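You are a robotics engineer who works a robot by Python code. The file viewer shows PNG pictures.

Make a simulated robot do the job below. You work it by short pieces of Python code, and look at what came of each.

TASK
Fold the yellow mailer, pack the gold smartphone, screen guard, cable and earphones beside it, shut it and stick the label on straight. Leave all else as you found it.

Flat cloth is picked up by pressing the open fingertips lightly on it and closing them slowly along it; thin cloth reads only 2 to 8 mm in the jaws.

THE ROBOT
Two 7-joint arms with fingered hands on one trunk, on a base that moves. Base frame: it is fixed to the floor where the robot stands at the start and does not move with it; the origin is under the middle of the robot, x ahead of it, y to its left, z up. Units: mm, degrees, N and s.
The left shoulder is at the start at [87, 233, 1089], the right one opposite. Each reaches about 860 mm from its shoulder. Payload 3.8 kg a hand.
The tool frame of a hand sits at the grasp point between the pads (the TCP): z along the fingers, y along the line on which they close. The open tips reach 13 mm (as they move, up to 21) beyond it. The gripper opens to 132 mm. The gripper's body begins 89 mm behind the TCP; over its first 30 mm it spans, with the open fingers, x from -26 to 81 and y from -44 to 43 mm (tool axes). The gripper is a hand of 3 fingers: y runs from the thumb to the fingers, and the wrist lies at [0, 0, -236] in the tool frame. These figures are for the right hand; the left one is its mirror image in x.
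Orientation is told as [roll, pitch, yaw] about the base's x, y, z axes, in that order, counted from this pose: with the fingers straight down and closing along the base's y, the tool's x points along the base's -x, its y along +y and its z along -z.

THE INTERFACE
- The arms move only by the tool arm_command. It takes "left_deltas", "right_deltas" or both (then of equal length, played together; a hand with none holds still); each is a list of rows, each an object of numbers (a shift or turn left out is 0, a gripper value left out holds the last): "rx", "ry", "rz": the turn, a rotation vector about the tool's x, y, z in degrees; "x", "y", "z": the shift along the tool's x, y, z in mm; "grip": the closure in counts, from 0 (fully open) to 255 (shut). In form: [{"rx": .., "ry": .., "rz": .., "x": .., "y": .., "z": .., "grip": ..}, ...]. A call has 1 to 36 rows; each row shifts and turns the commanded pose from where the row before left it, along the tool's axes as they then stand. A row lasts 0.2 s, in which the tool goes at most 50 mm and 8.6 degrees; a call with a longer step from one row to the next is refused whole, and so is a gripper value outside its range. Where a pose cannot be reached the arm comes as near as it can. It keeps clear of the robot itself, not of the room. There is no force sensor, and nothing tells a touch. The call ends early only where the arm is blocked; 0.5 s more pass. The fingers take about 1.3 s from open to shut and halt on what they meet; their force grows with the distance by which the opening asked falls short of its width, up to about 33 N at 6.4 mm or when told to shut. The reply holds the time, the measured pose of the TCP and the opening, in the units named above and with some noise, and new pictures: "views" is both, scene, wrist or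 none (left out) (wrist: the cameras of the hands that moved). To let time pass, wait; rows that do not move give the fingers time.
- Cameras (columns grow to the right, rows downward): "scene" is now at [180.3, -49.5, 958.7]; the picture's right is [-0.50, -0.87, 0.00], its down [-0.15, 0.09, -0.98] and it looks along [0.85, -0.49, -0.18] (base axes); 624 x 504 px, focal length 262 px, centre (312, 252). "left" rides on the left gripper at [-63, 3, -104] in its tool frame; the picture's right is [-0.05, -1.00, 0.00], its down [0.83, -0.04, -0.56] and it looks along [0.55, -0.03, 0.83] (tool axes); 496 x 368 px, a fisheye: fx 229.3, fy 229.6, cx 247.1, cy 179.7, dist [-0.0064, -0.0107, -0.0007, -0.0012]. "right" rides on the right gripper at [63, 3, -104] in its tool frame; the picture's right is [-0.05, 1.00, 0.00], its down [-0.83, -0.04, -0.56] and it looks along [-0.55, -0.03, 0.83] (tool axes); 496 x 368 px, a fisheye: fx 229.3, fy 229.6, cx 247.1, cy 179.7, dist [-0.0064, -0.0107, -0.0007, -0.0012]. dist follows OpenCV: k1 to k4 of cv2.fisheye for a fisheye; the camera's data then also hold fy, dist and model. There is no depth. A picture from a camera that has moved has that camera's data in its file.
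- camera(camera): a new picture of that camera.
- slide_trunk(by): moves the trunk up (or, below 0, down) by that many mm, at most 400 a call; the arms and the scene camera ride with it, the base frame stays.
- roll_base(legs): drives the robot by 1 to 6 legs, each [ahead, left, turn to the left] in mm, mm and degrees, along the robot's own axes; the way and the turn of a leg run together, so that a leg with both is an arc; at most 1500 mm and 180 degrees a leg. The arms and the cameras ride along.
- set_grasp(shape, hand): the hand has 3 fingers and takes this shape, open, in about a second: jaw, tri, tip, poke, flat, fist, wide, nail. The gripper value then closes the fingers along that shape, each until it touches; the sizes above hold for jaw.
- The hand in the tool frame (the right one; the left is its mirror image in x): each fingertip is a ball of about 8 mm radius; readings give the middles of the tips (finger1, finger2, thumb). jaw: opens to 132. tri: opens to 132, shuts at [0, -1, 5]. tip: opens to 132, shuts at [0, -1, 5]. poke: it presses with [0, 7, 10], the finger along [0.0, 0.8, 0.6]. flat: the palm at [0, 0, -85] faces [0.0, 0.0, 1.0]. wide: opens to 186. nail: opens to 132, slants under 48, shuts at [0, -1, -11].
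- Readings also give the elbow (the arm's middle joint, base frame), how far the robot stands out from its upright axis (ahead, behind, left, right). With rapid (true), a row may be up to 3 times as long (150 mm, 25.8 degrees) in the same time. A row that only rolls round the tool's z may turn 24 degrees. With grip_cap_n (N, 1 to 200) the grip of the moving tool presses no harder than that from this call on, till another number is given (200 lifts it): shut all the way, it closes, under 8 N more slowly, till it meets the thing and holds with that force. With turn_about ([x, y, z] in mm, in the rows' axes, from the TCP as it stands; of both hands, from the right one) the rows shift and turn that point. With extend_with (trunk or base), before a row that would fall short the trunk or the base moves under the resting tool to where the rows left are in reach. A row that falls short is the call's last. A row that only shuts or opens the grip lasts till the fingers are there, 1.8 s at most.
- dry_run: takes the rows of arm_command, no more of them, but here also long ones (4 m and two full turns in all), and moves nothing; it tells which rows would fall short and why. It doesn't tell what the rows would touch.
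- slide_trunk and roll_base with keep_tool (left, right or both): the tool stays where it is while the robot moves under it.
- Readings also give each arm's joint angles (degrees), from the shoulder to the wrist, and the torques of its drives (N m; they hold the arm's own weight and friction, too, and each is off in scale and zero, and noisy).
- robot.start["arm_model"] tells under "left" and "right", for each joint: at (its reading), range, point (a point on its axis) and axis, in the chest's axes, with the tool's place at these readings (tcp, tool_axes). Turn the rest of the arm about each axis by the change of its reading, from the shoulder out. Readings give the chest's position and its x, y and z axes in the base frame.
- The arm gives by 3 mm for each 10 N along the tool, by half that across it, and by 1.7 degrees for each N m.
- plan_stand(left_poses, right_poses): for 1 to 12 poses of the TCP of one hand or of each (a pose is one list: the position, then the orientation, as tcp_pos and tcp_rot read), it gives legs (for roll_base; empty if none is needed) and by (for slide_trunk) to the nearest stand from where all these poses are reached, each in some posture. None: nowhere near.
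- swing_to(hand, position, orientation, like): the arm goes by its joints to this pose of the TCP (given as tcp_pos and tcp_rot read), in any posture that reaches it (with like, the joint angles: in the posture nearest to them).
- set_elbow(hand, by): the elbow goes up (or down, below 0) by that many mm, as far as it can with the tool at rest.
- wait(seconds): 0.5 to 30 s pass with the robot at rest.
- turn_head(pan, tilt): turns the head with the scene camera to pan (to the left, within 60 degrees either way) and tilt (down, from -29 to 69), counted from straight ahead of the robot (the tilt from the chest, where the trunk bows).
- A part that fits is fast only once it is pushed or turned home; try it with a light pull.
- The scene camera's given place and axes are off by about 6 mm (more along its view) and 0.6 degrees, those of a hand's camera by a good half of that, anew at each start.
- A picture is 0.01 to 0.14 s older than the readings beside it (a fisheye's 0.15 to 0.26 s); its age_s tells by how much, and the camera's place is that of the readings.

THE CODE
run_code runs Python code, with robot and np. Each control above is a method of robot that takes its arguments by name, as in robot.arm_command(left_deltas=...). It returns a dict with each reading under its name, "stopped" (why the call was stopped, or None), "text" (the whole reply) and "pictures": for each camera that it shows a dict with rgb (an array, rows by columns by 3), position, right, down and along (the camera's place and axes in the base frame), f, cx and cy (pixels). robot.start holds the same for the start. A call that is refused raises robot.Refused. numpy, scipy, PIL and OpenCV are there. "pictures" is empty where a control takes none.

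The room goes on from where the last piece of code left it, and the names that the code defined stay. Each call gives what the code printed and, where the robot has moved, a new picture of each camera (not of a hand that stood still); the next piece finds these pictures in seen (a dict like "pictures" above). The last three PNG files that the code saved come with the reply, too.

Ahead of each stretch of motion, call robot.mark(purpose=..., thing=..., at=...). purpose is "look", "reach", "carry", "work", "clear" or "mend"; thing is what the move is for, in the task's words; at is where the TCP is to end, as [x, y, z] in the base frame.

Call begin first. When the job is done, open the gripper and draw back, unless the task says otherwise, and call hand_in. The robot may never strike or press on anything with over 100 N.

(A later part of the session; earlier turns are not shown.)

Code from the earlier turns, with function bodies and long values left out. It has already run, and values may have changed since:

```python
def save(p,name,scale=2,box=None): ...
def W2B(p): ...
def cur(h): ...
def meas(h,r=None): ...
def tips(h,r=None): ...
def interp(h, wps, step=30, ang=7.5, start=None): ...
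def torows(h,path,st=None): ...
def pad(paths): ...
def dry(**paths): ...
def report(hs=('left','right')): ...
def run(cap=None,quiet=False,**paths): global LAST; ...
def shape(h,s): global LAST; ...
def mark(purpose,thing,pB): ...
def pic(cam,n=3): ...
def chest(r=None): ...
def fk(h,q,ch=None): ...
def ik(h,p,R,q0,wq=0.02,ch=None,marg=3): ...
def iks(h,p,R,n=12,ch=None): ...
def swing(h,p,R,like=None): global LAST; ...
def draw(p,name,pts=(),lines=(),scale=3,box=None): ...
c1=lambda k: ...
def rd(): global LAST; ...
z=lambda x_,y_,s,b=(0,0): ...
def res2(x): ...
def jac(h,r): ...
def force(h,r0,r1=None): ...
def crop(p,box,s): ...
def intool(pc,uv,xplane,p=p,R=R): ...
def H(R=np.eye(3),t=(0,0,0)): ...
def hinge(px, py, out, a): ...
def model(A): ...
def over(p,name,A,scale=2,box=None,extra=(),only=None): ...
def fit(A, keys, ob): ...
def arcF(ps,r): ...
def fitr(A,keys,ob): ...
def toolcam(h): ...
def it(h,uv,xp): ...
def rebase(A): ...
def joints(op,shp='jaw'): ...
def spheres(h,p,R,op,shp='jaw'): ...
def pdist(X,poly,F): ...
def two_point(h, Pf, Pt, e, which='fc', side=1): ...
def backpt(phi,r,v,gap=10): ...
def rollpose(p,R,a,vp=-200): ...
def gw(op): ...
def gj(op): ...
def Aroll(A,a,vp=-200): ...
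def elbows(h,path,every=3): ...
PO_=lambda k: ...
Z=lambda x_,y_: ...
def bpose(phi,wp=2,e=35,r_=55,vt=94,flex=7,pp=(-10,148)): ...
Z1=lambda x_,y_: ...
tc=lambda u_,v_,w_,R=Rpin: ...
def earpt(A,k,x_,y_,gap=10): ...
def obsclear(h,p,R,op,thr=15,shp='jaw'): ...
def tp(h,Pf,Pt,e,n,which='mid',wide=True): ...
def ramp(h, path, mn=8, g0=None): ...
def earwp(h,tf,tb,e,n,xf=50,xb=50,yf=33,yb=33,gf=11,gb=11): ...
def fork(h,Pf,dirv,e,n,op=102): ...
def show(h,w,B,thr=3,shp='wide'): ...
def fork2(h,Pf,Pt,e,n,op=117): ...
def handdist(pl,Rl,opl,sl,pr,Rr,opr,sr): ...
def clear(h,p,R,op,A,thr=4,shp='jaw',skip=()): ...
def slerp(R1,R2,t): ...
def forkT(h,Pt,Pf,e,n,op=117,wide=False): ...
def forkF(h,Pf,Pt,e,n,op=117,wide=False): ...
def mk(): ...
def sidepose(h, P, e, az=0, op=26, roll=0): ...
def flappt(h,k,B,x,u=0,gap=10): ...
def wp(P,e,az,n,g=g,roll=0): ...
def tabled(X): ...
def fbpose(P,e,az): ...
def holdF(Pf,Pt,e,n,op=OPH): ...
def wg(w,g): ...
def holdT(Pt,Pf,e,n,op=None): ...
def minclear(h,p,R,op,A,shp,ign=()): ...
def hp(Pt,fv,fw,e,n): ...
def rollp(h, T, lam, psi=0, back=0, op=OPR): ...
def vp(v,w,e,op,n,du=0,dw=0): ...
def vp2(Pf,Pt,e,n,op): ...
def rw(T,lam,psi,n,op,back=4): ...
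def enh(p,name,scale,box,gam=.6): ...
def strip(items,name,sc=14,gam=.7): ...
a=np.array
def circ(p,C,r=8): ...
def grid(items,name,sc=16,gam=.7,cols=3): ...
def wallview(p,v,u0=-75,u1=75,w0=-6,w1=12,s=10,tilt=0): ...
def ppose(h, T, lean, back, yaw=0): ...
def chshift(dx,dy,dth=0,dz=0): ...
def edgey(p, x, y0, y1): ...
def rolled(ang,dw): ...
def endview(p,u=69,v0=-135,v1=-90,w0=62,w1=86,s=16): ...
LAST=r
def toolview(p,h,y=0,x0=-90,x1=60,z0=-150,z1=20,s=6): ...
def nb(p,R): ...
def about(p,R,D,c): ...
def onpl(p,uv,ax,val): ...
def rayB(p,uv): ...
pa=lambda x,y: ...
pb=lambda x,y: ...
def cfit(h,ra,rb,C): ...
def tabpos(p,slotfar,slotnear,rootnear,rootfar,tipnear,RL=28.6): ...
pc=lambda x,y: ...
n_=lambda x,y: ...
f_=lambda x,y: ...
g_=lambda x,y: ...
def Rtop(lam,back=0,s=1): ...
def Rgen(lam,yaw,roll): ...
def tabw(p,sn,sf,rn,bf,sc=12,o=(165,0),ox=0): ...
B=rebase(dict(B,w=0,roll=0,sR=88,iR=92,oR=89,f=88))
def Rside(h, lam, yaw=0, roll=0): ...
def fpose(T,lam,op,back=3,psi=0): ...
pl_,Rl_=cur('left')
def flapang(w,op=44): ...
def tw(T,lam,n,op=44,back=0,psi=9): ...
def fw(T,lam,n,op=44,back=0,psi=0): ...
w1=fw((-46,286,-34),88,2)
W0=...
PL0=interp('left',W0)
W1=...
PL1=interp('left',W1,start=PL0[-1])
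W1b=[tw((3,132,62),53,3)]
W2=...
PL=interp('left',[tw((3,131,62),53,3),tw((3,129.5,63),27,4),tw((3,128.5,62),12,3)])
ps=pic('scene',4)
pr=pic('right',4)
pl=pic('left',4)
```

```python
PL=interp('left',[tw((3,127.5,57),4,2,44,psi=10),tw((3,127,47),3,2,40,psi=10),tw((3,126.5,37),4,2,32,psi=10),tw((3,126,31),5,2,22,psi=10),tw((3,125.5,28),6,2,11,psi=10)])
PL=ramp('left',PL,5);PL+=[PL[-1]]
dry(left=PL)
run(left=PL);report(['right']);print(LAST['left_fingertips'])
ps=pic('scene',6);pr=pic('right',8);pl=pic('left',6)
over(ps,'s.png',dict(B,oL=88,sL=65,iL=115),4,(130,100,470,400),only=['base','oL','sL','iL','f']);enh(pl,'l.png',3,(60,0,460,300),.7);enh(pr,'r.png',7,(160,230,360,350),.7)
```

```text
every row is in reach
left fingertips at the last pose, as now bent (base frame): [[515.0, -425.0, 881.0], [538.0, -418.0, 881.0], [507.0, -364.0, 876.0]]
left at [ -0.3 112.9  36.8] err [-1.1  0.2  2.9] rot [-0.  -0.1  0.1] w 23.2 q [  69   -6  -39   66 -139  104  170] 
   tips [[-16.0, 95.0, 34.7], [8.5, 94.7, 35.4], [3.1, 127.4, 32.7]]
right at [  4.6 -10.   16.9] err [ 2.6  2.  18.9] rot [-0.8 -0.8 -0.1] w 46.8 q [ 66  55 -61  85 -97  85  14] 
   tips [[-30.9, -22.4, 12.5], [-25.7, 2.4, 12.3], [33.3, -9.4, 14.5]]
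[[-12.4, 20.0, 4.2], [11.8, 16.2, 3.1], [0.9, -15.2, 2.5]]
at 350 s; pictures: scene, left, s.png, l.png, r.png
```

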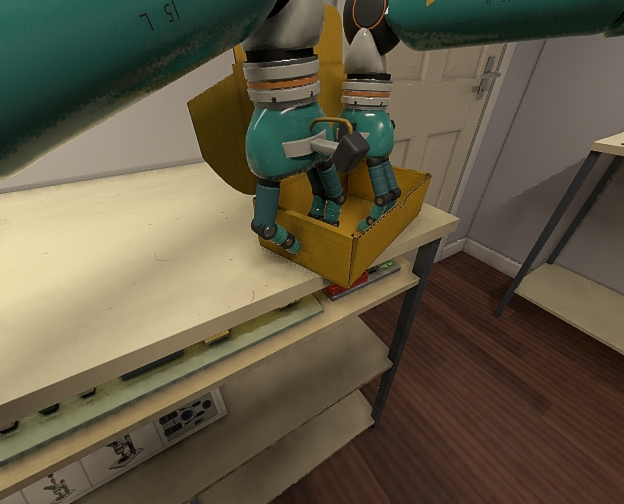

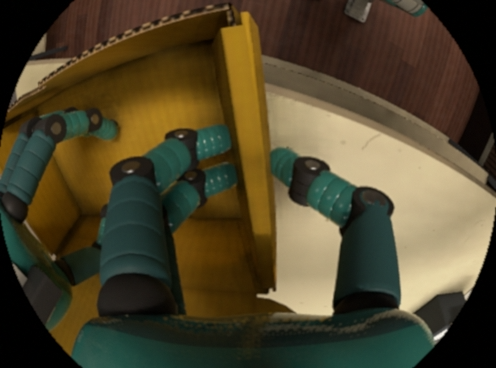

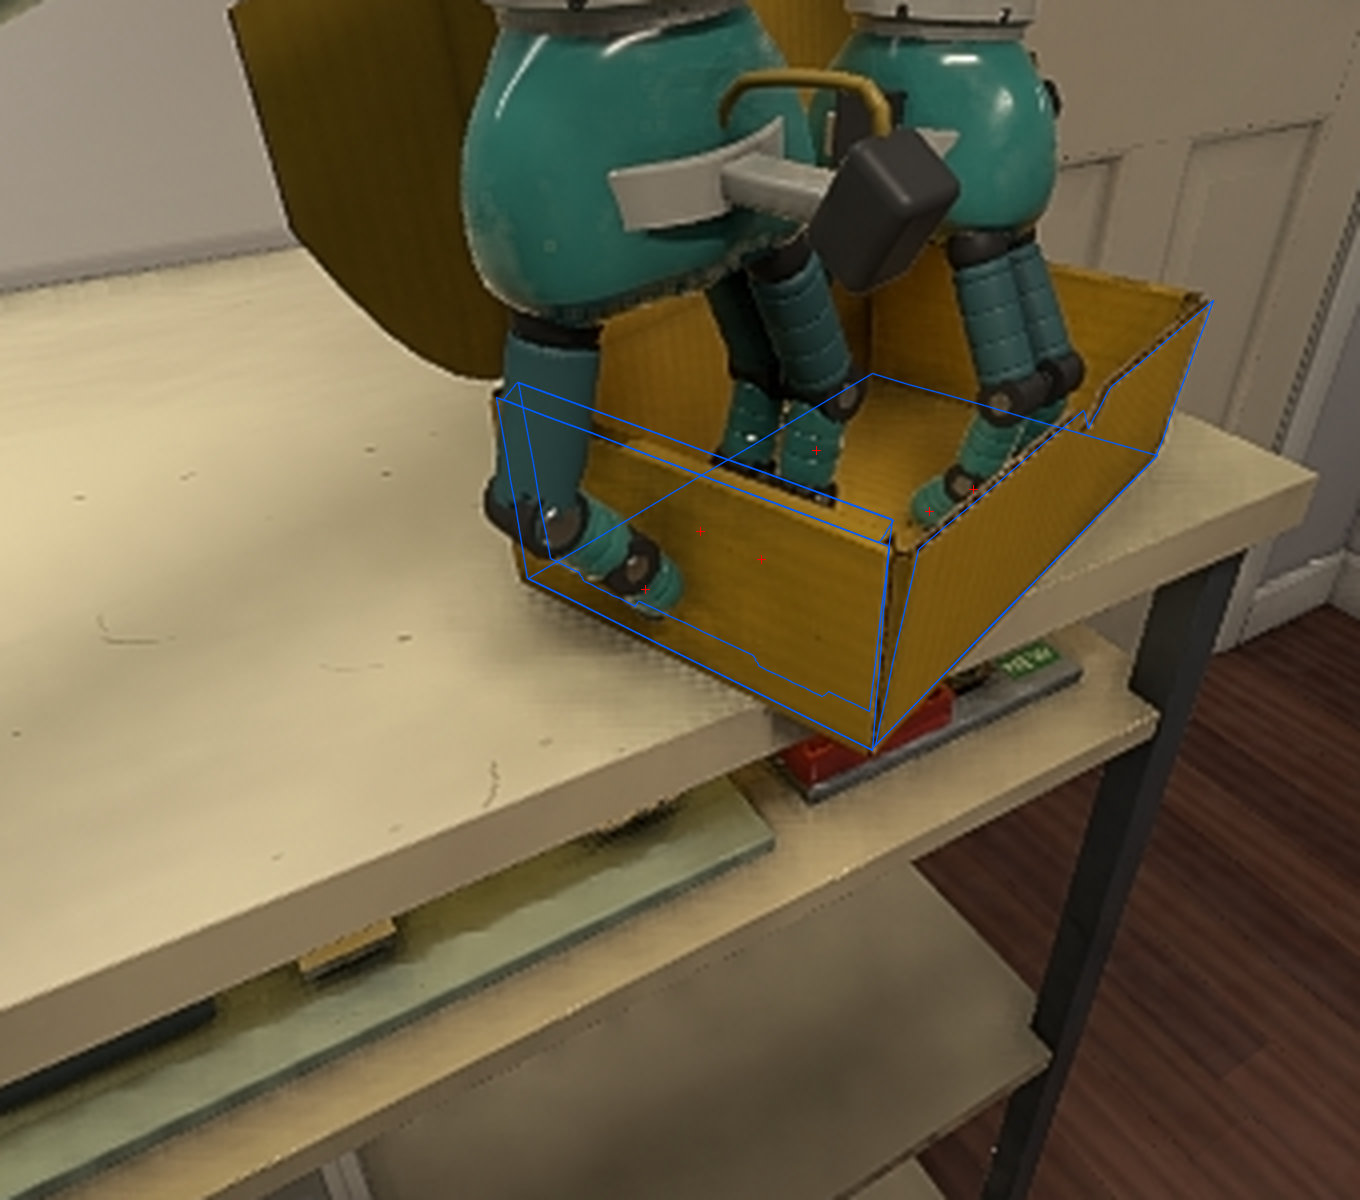

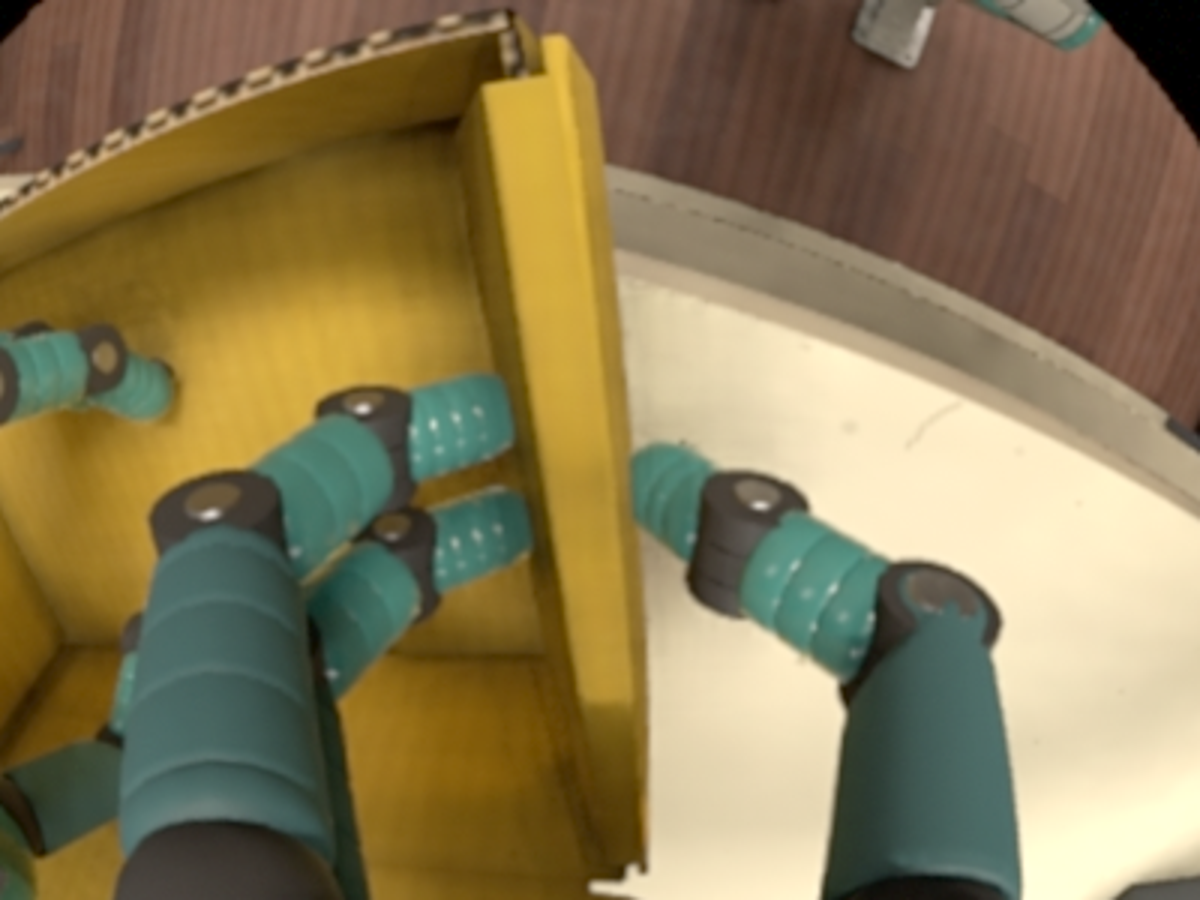

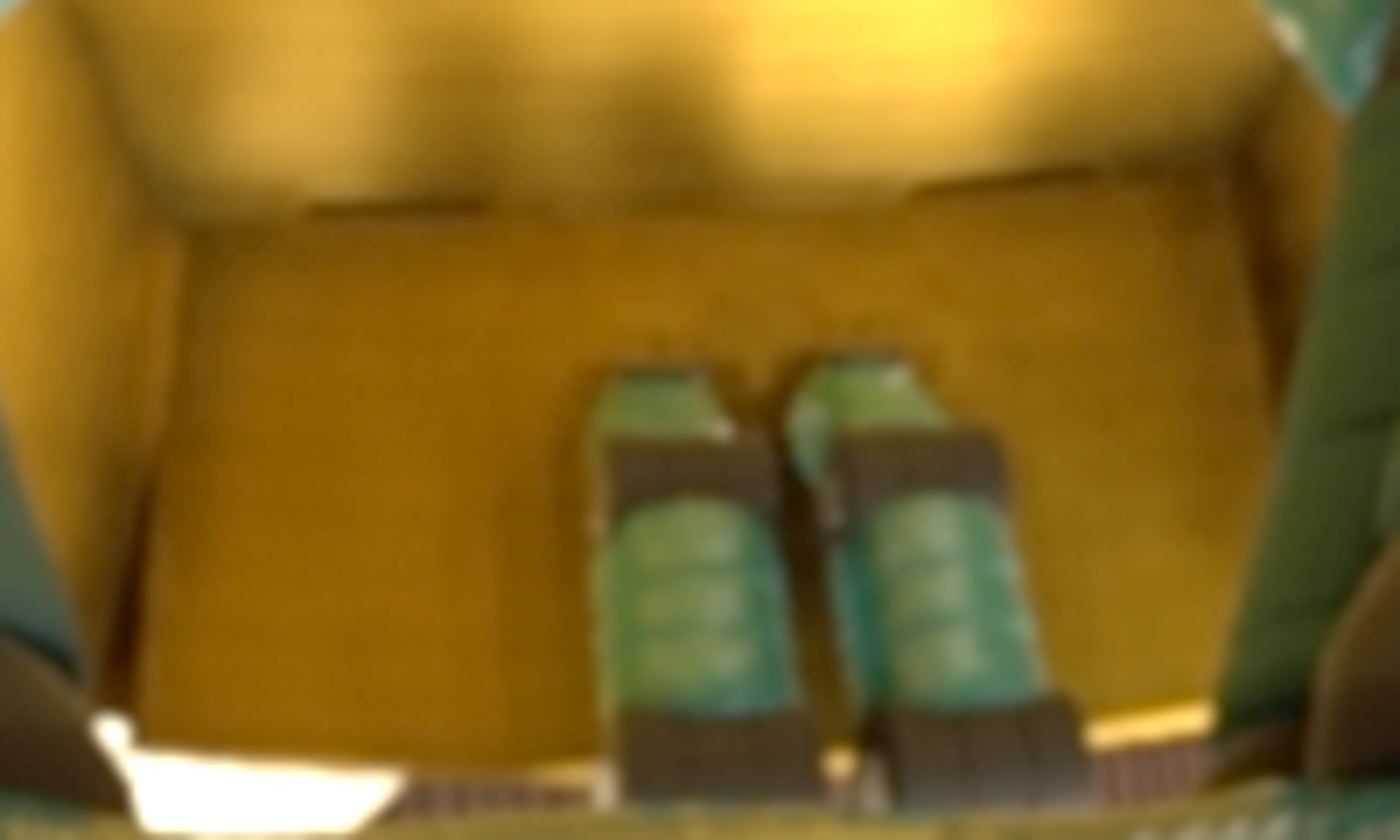

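```python
pl_,Rl_=cur('left');prN=pr;plN=pl
mark('work','tabs of the left inner wall',pl_)
run(left=[(pl_+[0,0.5,2],Rl_,255)]*4);print(LAST['left_fingertips'])
pr=pic('right',10);pl=pic('left',6)
enh(pl,'l.png',3,(60,0,460,300),.7);grid([(prN,(160,240,360,290)),(pr,(160,240,360,290))],'r.png',9,.7,1)
```

```text
left at [  0.  114.4  38.2] err [-0.7  1.2  2.3] rot [0.  0.  0.2] w 19.2 q [  68   -6  -39   67 -139  104  170] 
   tips [[-14.6, 101.3, 36.6], [9.7, 101.3, 38.1], [2.1, 127.1, 35.1]]
[[-12.2, 15.2, 3.2], [11.8, 11.2, 1.3], [-0.1, -13.1, 1.7]]
at 351 s; pictures: scene, left, l.png, r.png
```

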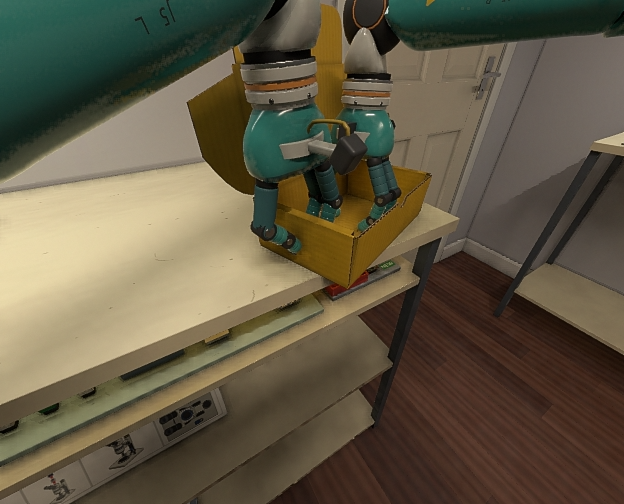

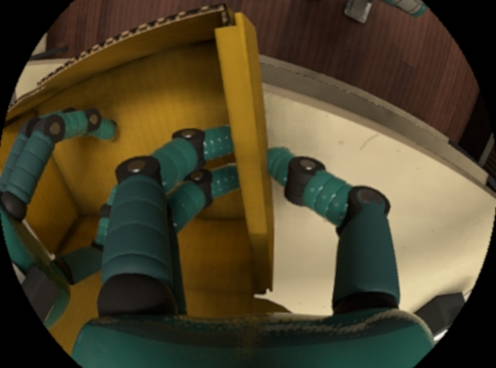

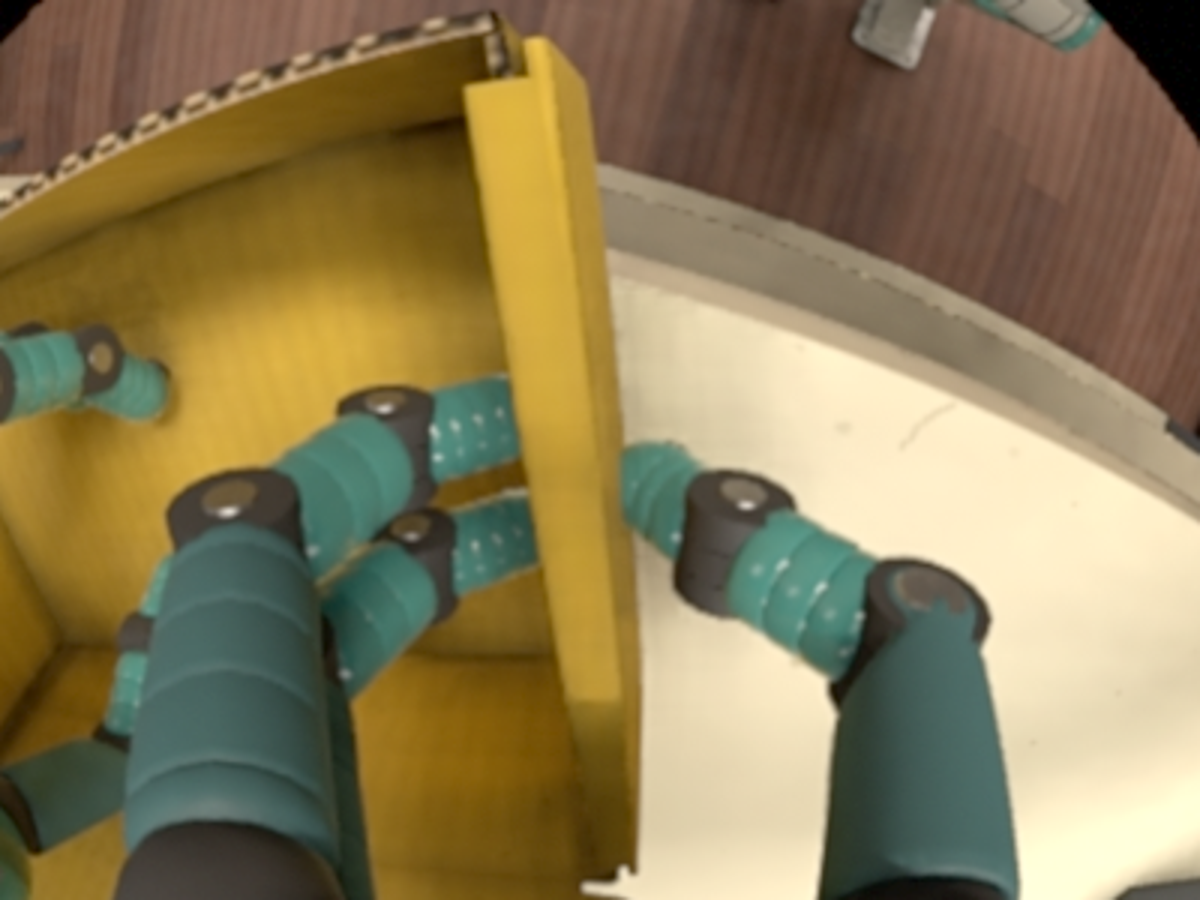

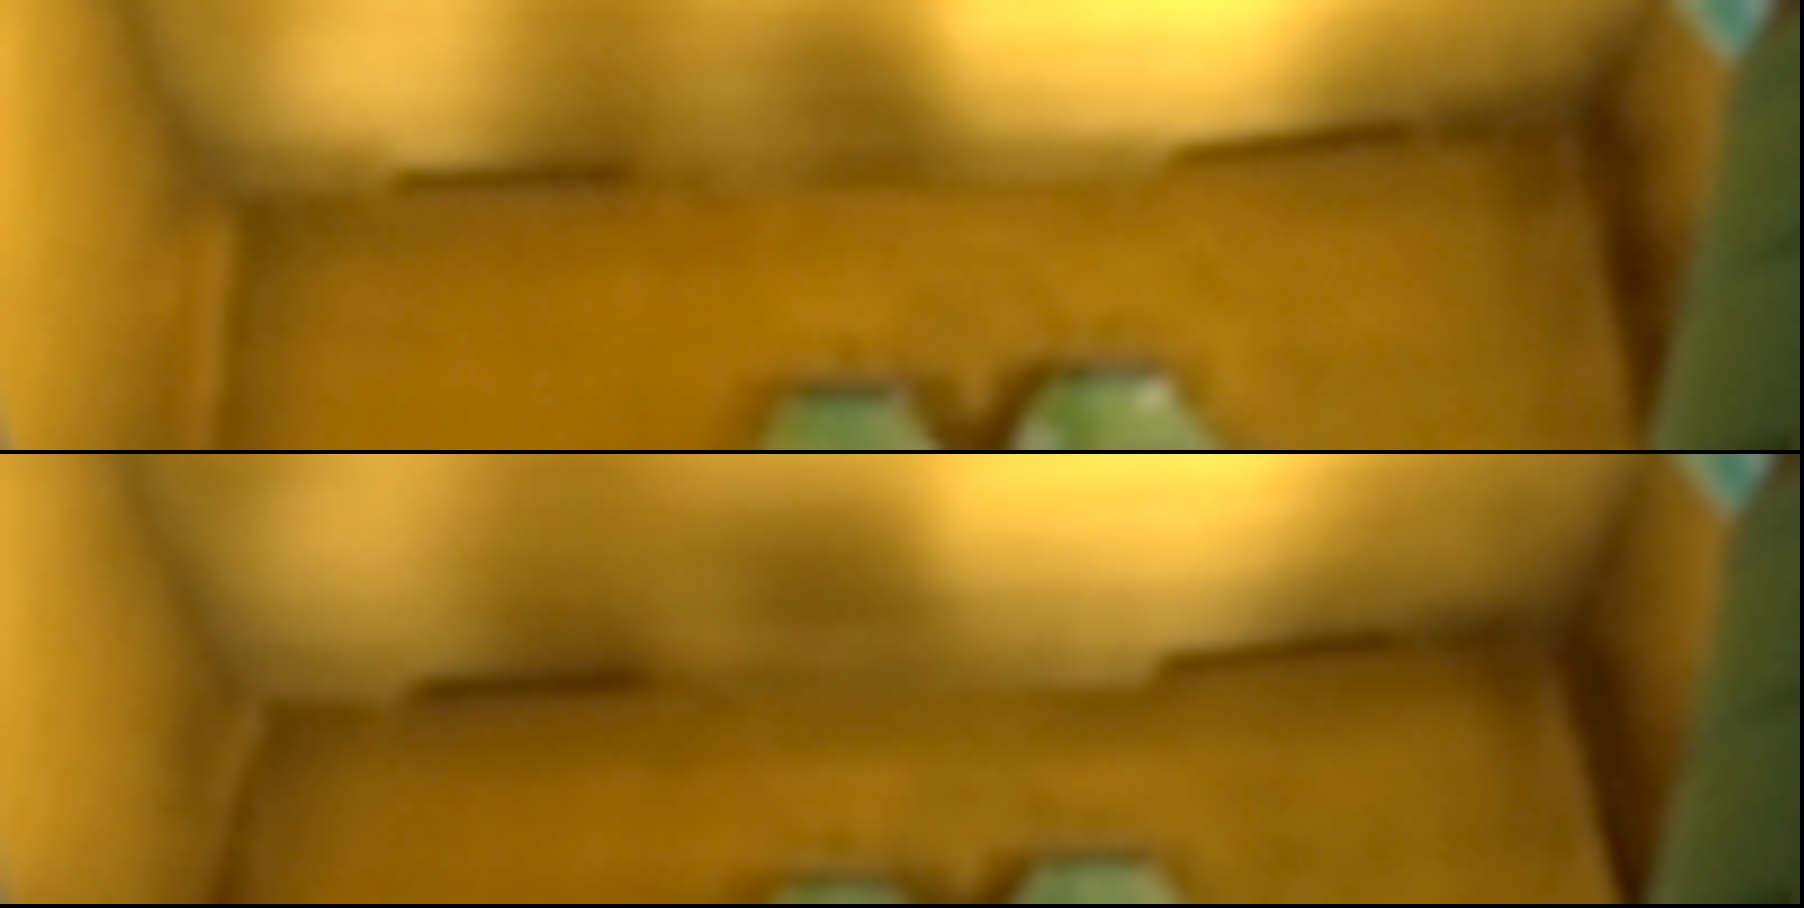

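```python
rd();report(['left']);print(LAST['left_fingertips'])
pl=pic('left',12);pr=pic('right',10)
grid([(plN,(195,0,275,90)),(pl,(195,0,275,90))],'l.png',11,.7,2)
print('cam',W2B(pl['position']))
for uv in[(215.5,29),(237,26),(235.5,13.5),(242,13),(250,233),(266,232)]: print(uv,onpl(pl,uv,2,73).round(1))
print([onpl(pr,uv,2,w).round(1) for uv in[(218.3,266.2),(301.7,262.3)] for w in(2,3.5)],[onpl(pr,uv,2,1.2).round(1) for uv in[(221,270),(301,266)]])
```

```text
left at [ -0.3 114.5  36.6] err [-1.   1.2  0.7] rot [ 0.2 -0.2  0.3] w 15.5 q [  68   -6  -39   67 -139  104  170] 
   tips [[-14.2, 103.9, 34.4], [10.4, 103.9, 34.9], [1.5, 124.3, 34.6]]
[[-11.9, 12.5, 3.4], [12.3, 8.4, 2.6], [0.1, -10.1, 1.0]]
cam [-58.7 131.3 145.5]
(215.5, 29) [-66.3 115.5  73. ]
(237, 26) [-66.1 122.1  73. ]
(235.5, 13.5) [-70.3 122.2  73. ]
(242, 13) [-70.2 124.1  73. ]
(250, 233) [ 17.9 116.5  73. ]
(266, 232) [ 17.5 123.9  73. ]
[array([ 42.8, 106.3,   2. ]), array([ 42.3, 103.8,   3.5]), array([-35.6, 106.5,   2. ]), array([-35.1, 104. ,   3.5])] [array([ 41.6, 115.2,   1.2]), array([-36.1, 115. ,   1.2])]
at 352 s; pictures: scene, l.png
```

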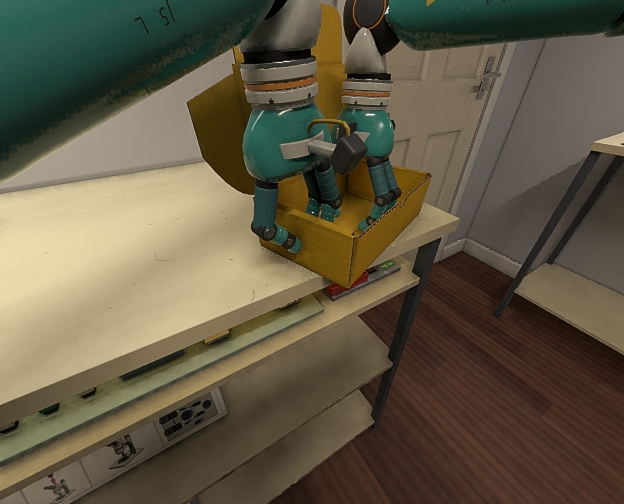

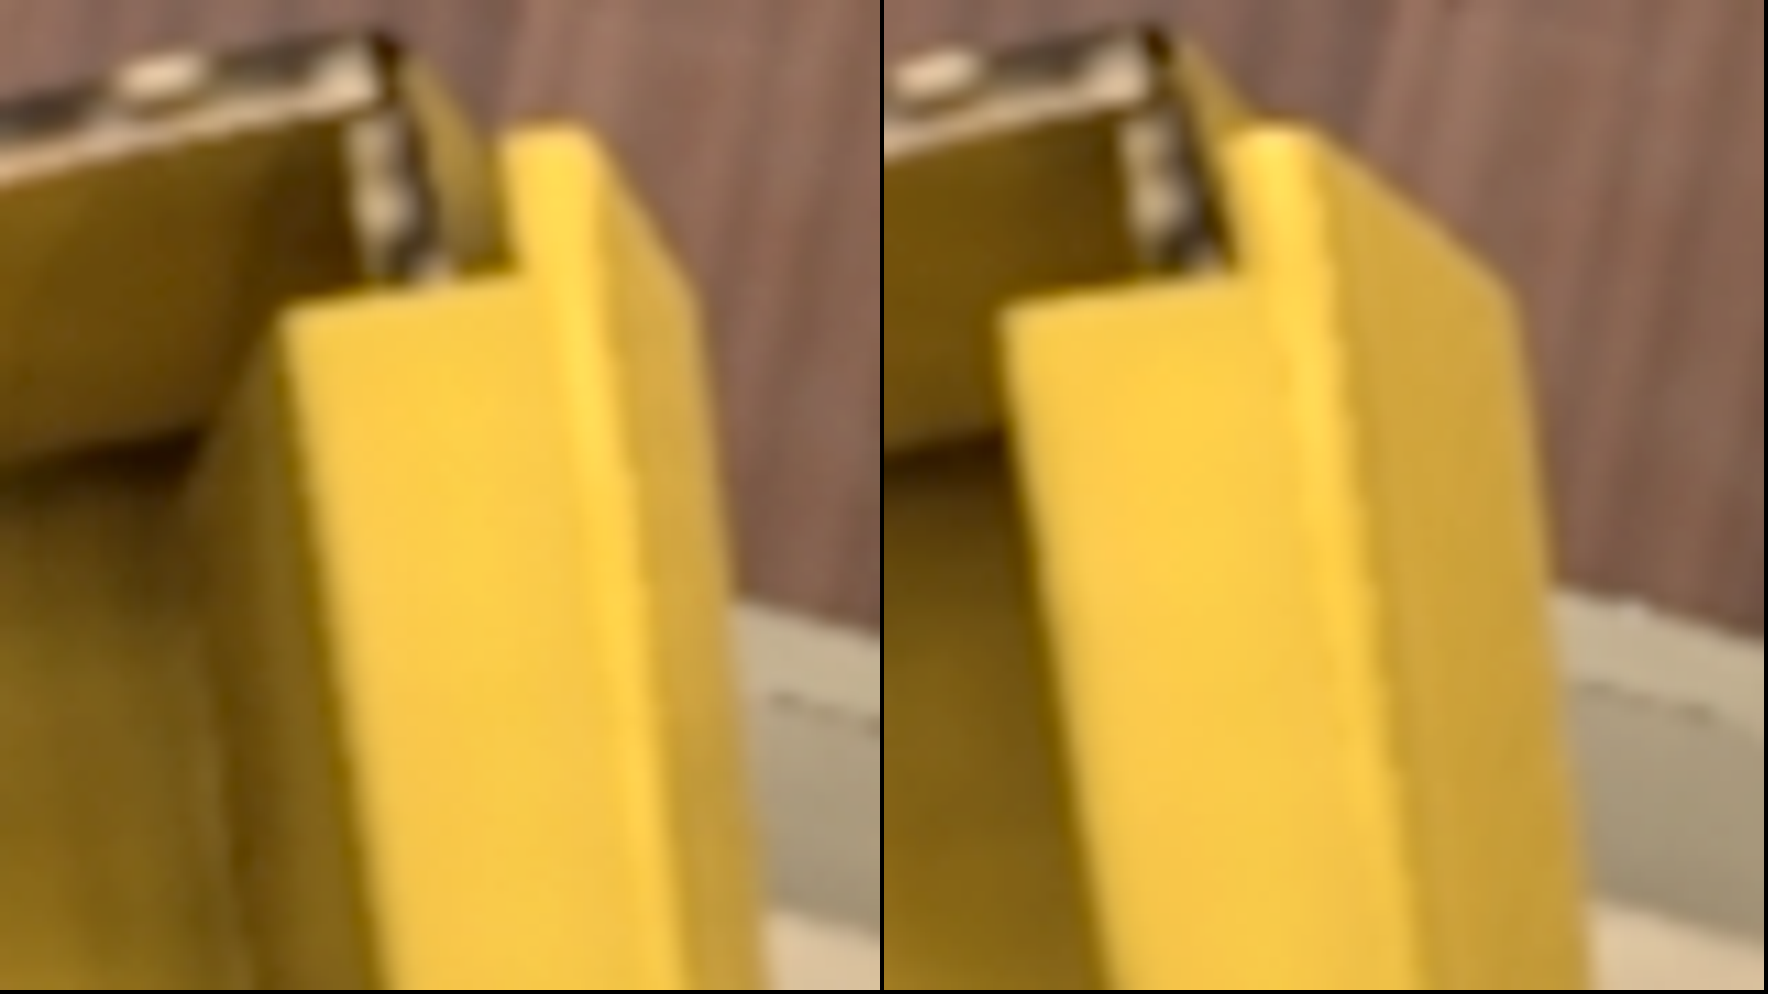

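```python
prO=pic('right',24)
grid([(prN,(195,250,325,285)),(prO,(195,250,325,285))],'r.png',14,.8,1)
def darkrow(p,c0,c1,r0,r1):
    g=p['rgb'][r0:r1,c0:c1].astype(float).mean((1,2));i=g.argmin();d=(g[i-1]-g[i+1])/(2*(g[i-1]-2*g[i]+g[i+1]));return r0+i+d,g.round()
print(darkrow(prO,214,228,258,278));print(darkrow(prO,295,305,255,275))
print(LAST['right_tcp_pos'])
```

```text
(np.float64(269.0644171779141), array([30., 29., 28., 26., 25., 24., 23., 21., 20., 18., 15., 13., 14., 18., 20., 21., 22., 22., 23., 24.]))
(np.float64(266.1258064516129), array([52., 50., 47., 43., 39., 36., 34., 32., 29., 24., 17., 14., 16., 19., 21., 22., 23., 23., 24., 26.]))
[579.1, -499.5, 866.3]
at 352 s; pictures: r.png
```

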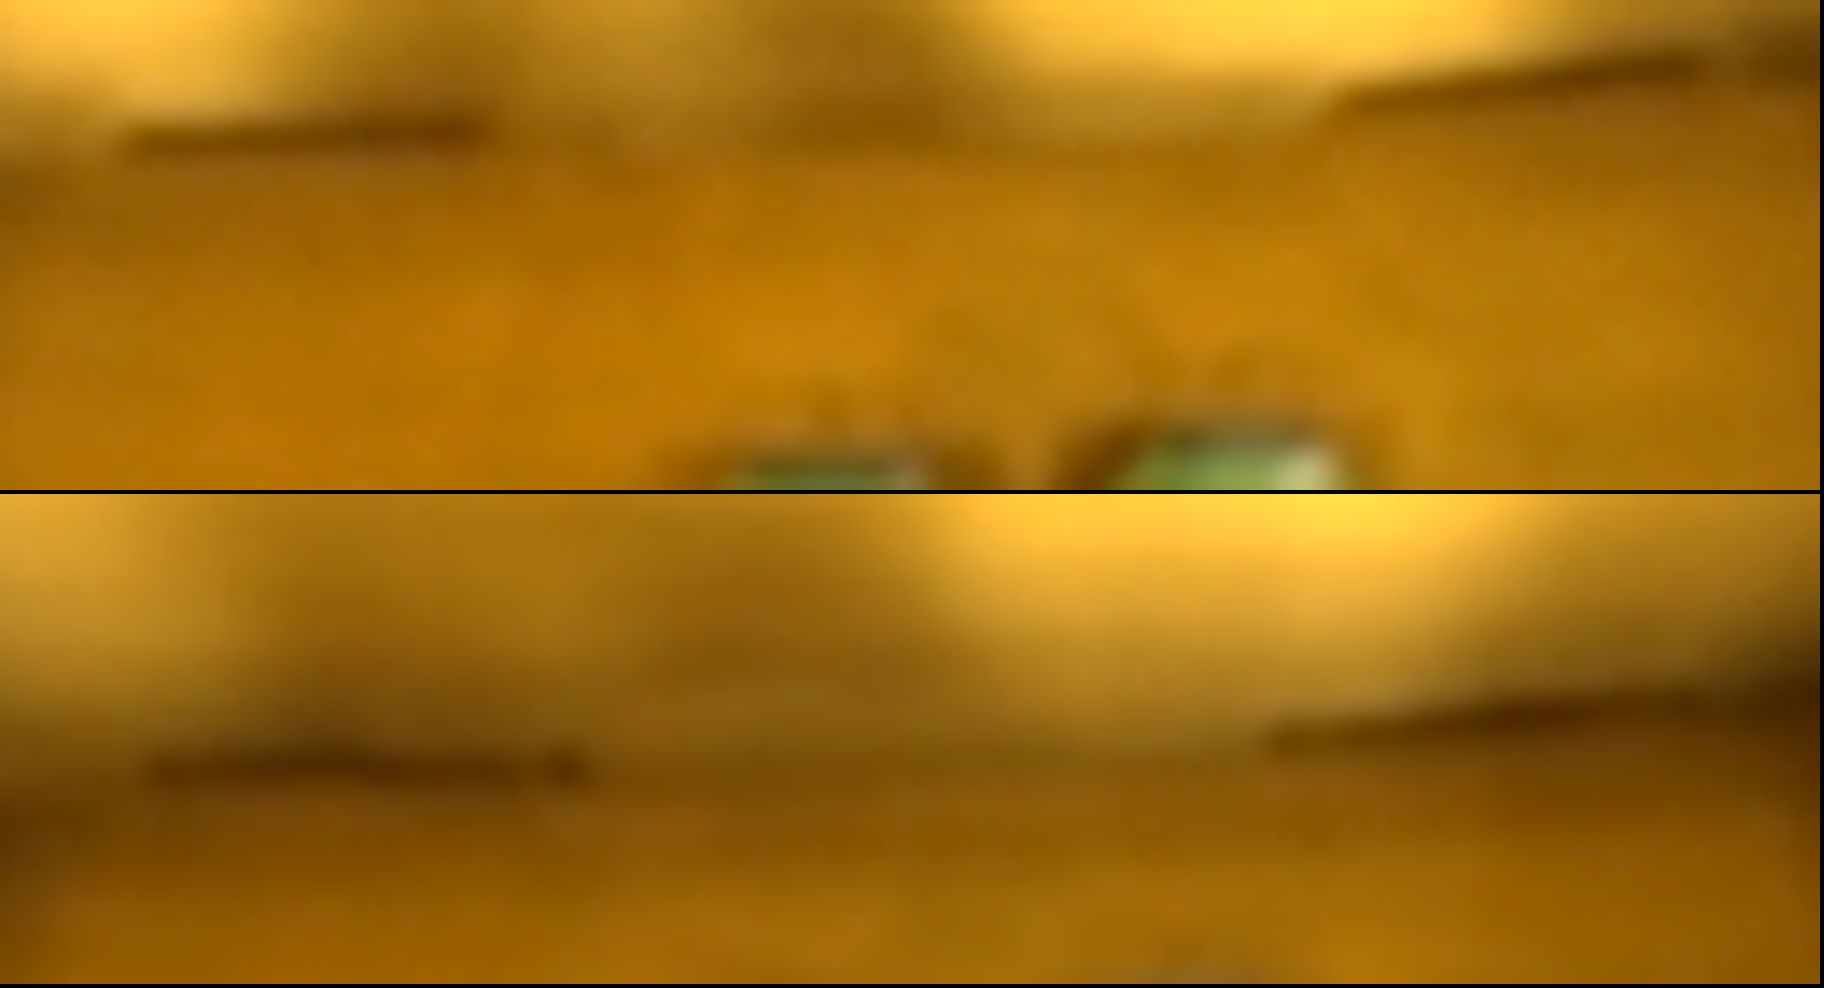

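```python
B.update(oL=89,sL=82,iL=99,efL=90,ebL=90)
pP,RP,op,az=two_point('right',(-42,108,82),(44,108,82),33,'fc',-1);print(pP,RP.round(2),op,az)
pm,Rm=meas('right');pr_,Rr_=cur('right');g=gj(op)
W=[(pm+[-2,-2,8],Rr_,gj(48),2),(a([0,-12,70.]),slerp(Rr_,RP,.12),gj(48),2),(a([0,0,112.]),slerp(Rr_,RP,.5),g,3),(a([0,45,112.]),slerp(Rr_,RP,.9),g,3),(pP+[0,-12,14],RP,g,2),(pP+[0,0,8],RP,g,1)]
PR=interp('right',W)
for w in PR+[(pP,RP,g),(pP+[0,0,-4],RP,g)]:
    o=132*(1-w[2]/255);c=clear('right',w[0],w[1],o,B,6);hd=handdist(*meas('left'),6,'wide',w[0],w[1],o,'jaw');(c or hd[0]<15) and print(w[0].round(),round(o),c,hd)
dry(right=PR+[(pP+[0,0,-25],RP,g)])
```

```text
[  1.8 107.   89.7] [[-0.1 -1.   0. ]
 [-0.5  0.1  0.8]
 [-0.8  0.1 -0.5]] 69.15867542417507 0.0
[  2. -12.  11.] 48 {'fctip:base': -4, 'fcL0:base': 2, 'fbtip:base': -2, 'fbL0:base': 4, 'thtip:base': -4, 'thL0:base': 1, 'fctip:table': -2, 'fcL0:table': 4, 'fbtip:table': 0, 'fbL0:table': 6, 'thtip:table': -2, 'thL0:table': 3} (49, 'fbL2', 'block')
[  1.  70. 108.] 69 {} (6, 'fcL2', 'fbtip')
[  2.  95. 104.] 69 {} (8, 'fcL2', 'fctip')
[  2. 107.  98.] 69 {} (13, 'palm', 'fbL1')
[  2. 107.  90.] 69 {'fctip:efL': 4, 'thtip:ebL': 4, 'fctip:oL': 5, 'thtip:oL': 5, 'fctip:sL': -1, 'fcL0:sL': 4, 'thtip:sL': -2, 'thL0:sL': 3, 'fctip:iL': -1, 'fcL0:iL': 4, 'thtip:iL': -1, 'thL0:iL': 3} (13, 'fcL2', 'fbL1')
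[  2. 107.  86.] 69 {'fctip:efL': 1, 'thtip:ebL': 1, 'fctip:oL': 2, 'thtip:oL': 2, 'fctip:sL': -5, 'fcL0:sL': 0, 'thtip:sL': -5, 'thL0:sL': 0, 'fctip:iL': -5, 'fcL0:iL': 0, 'thtip:iL': -5, 'thL0:iL': 0} (13, 'fcL2', 'fbL1')
every row is in reach
right fingertips at the last pose, as now bent (base frame): [[489.0, -414.0, 906.0], [491.0, -398.0, 925.0], [546.0, -383.0, 908.0]]
at 352 s; pictures: scene
```

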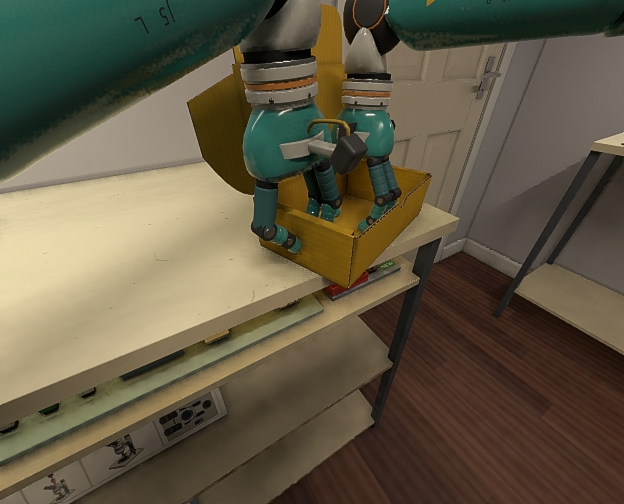

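```python
g=gj(73)
W=[(pm+[-2,-2,8],Rr_,gj(48),2),(a([0,-12,70.]),slerp(Rr_,RP,.12),gj(48),2),(a([0,0,108.]),slerp(Rr_,RP,.5),g,3),(a([-1,45,106.]),slerp(Rr_,RP,.9),g,3),(pP+[-1,-12,12],RP,g,2),(pP+[-1,0,8],RP,g,1)]
PR=interp('right',W);pl_,Rl_=cur('left')
mark('reach','top of the left side wall',PR[-1][0])
run(right=PR,left=[(pl_+[0,1,-4],Rl_,255)])
pl=pic('left',6);pr=pic('right',6)
draw(pl,'l.png',list(tips('right')),[],3,(60,0,460,330));enh(pr,'r.png',3,(60,0,460,330),.7)
```

```text
right at [  1.9 107.3  98.1] err [1.  0.2 0.4] rot [-0.4 -0.2  0.1] w 72.6 q [ 57  51 -45  74 -54  90   9] 
   tips [[-43.3, 107.6, 90.1], [-40.2, 121.5, 109.7], [46.2, 107.6, 90.6]]
left at [  0.3 112.9  36.7] err [-0.4 -1.4  4.8] rot [-0.1 -0.3  0.2] w 15.4 q [  68   -6  -39   67 -139  104  170] 
   tips [[-13.6, 102.3, 34.6], [11.0, 102.3, 35.1], [2.2, 121.7, 34.2]]
at 355 s; pictures: scene, right, l.png, r.png
```

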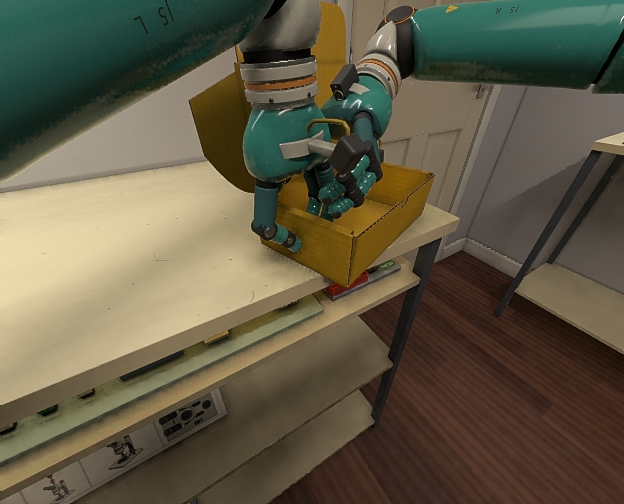

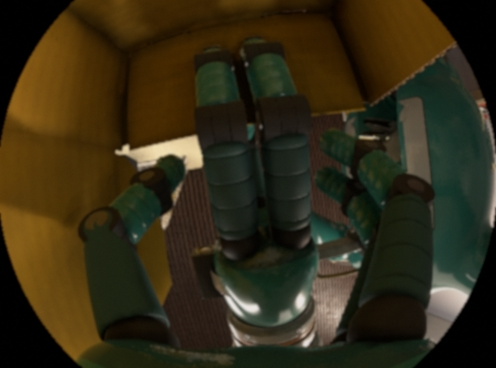

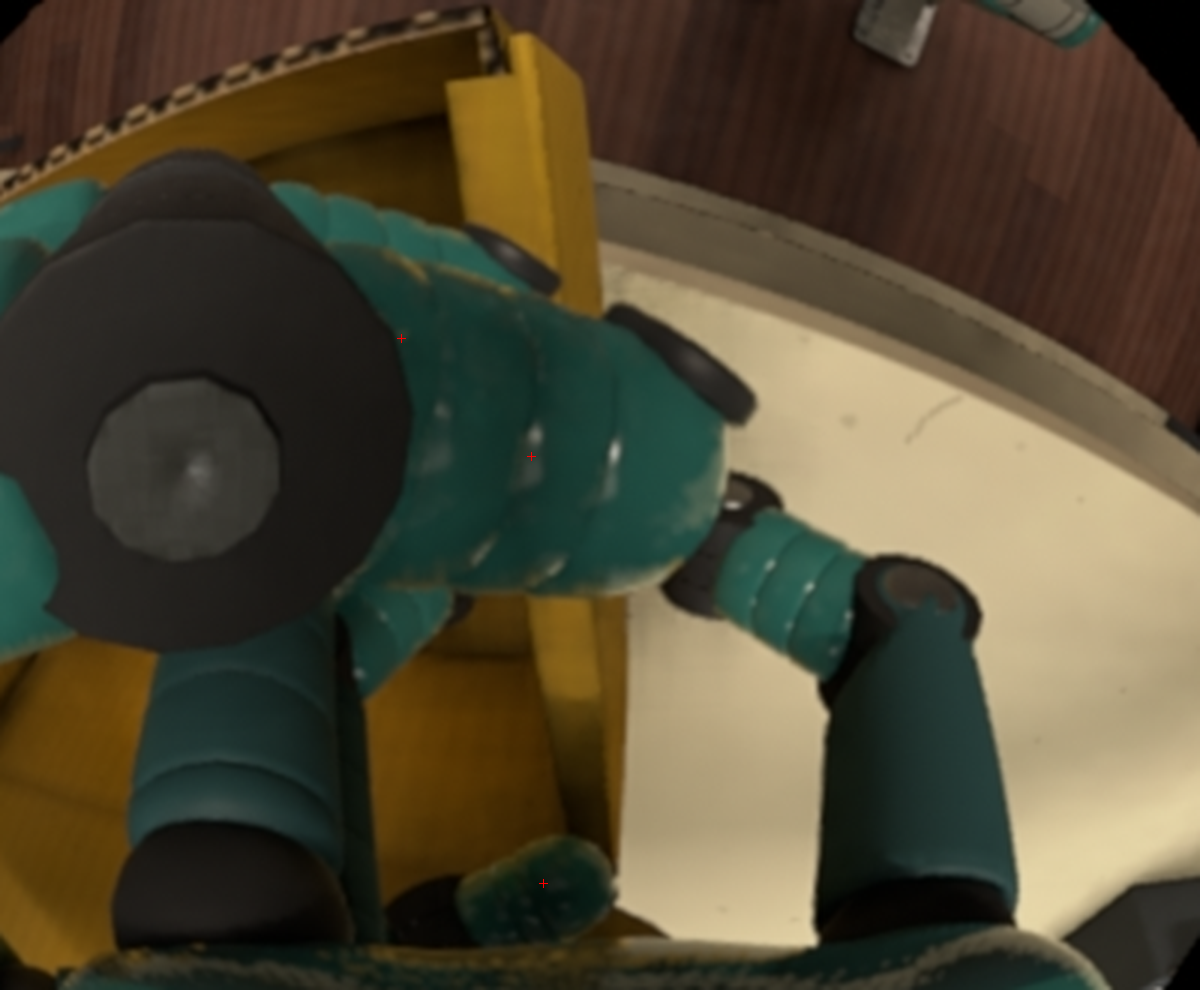

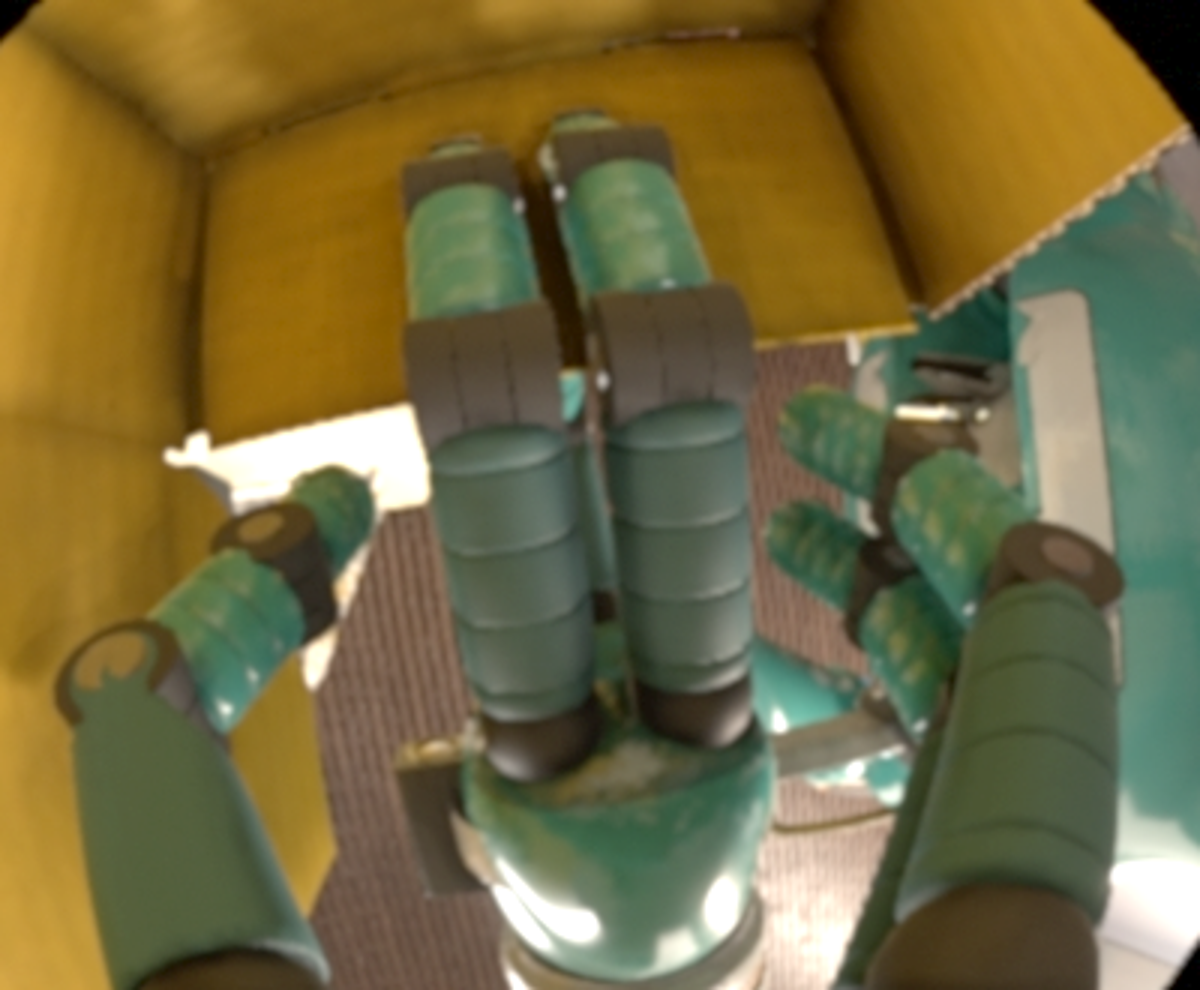

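```python
prP=pic('right',12);r0=LAST;pr_,Rr_=cur('right')
mark('work','top of the left side wall, to click its tabs',pr_+[0,-1,-10])
run(right=interp('right',[(pr_+[-1,-1.2,-8],Rr_,None,1),(pr_+[-1,-1.2,-32],Rr_,None,4)]));report(['left']);print(force('right',r0).round(1))
prQ=pic('right',12)
grid([(prP,(120,0,340,70)),(prQ,(120,10,340,80))],'r.png',8,.7,1)
ps=pic('scene',4);save(ps,'s.png',4,(200,100,470,320))
```

```text
right at [  2.7 107.4  88.2] err [ 2.9  1.6 22.5] rot [ 1.6 -1.4 -0.4] w 70.0 q [ 56  49 -45  71 -54  90   6] 
   tips [[-45.7, 108.1, 80.3], [-39.5, 121.6, 99.4], [44.8, 107.0, 82.3]]
left at [  1.7 113.8  34.6] err [ 1.  -0.4  2.7] rot [-0.1 -0.3  0.3] w 15.1 q [  68   -6  -39   67 -140  104  170] 
   tips [[-12.0, 104.6, 31.5], [11.7, 102.5, 32.9], [3.6, 122.3, 32.3]]
[-0.6  1.7 49.6]
at 357 s; pictures: scene, right, left, r.png, s.png
```

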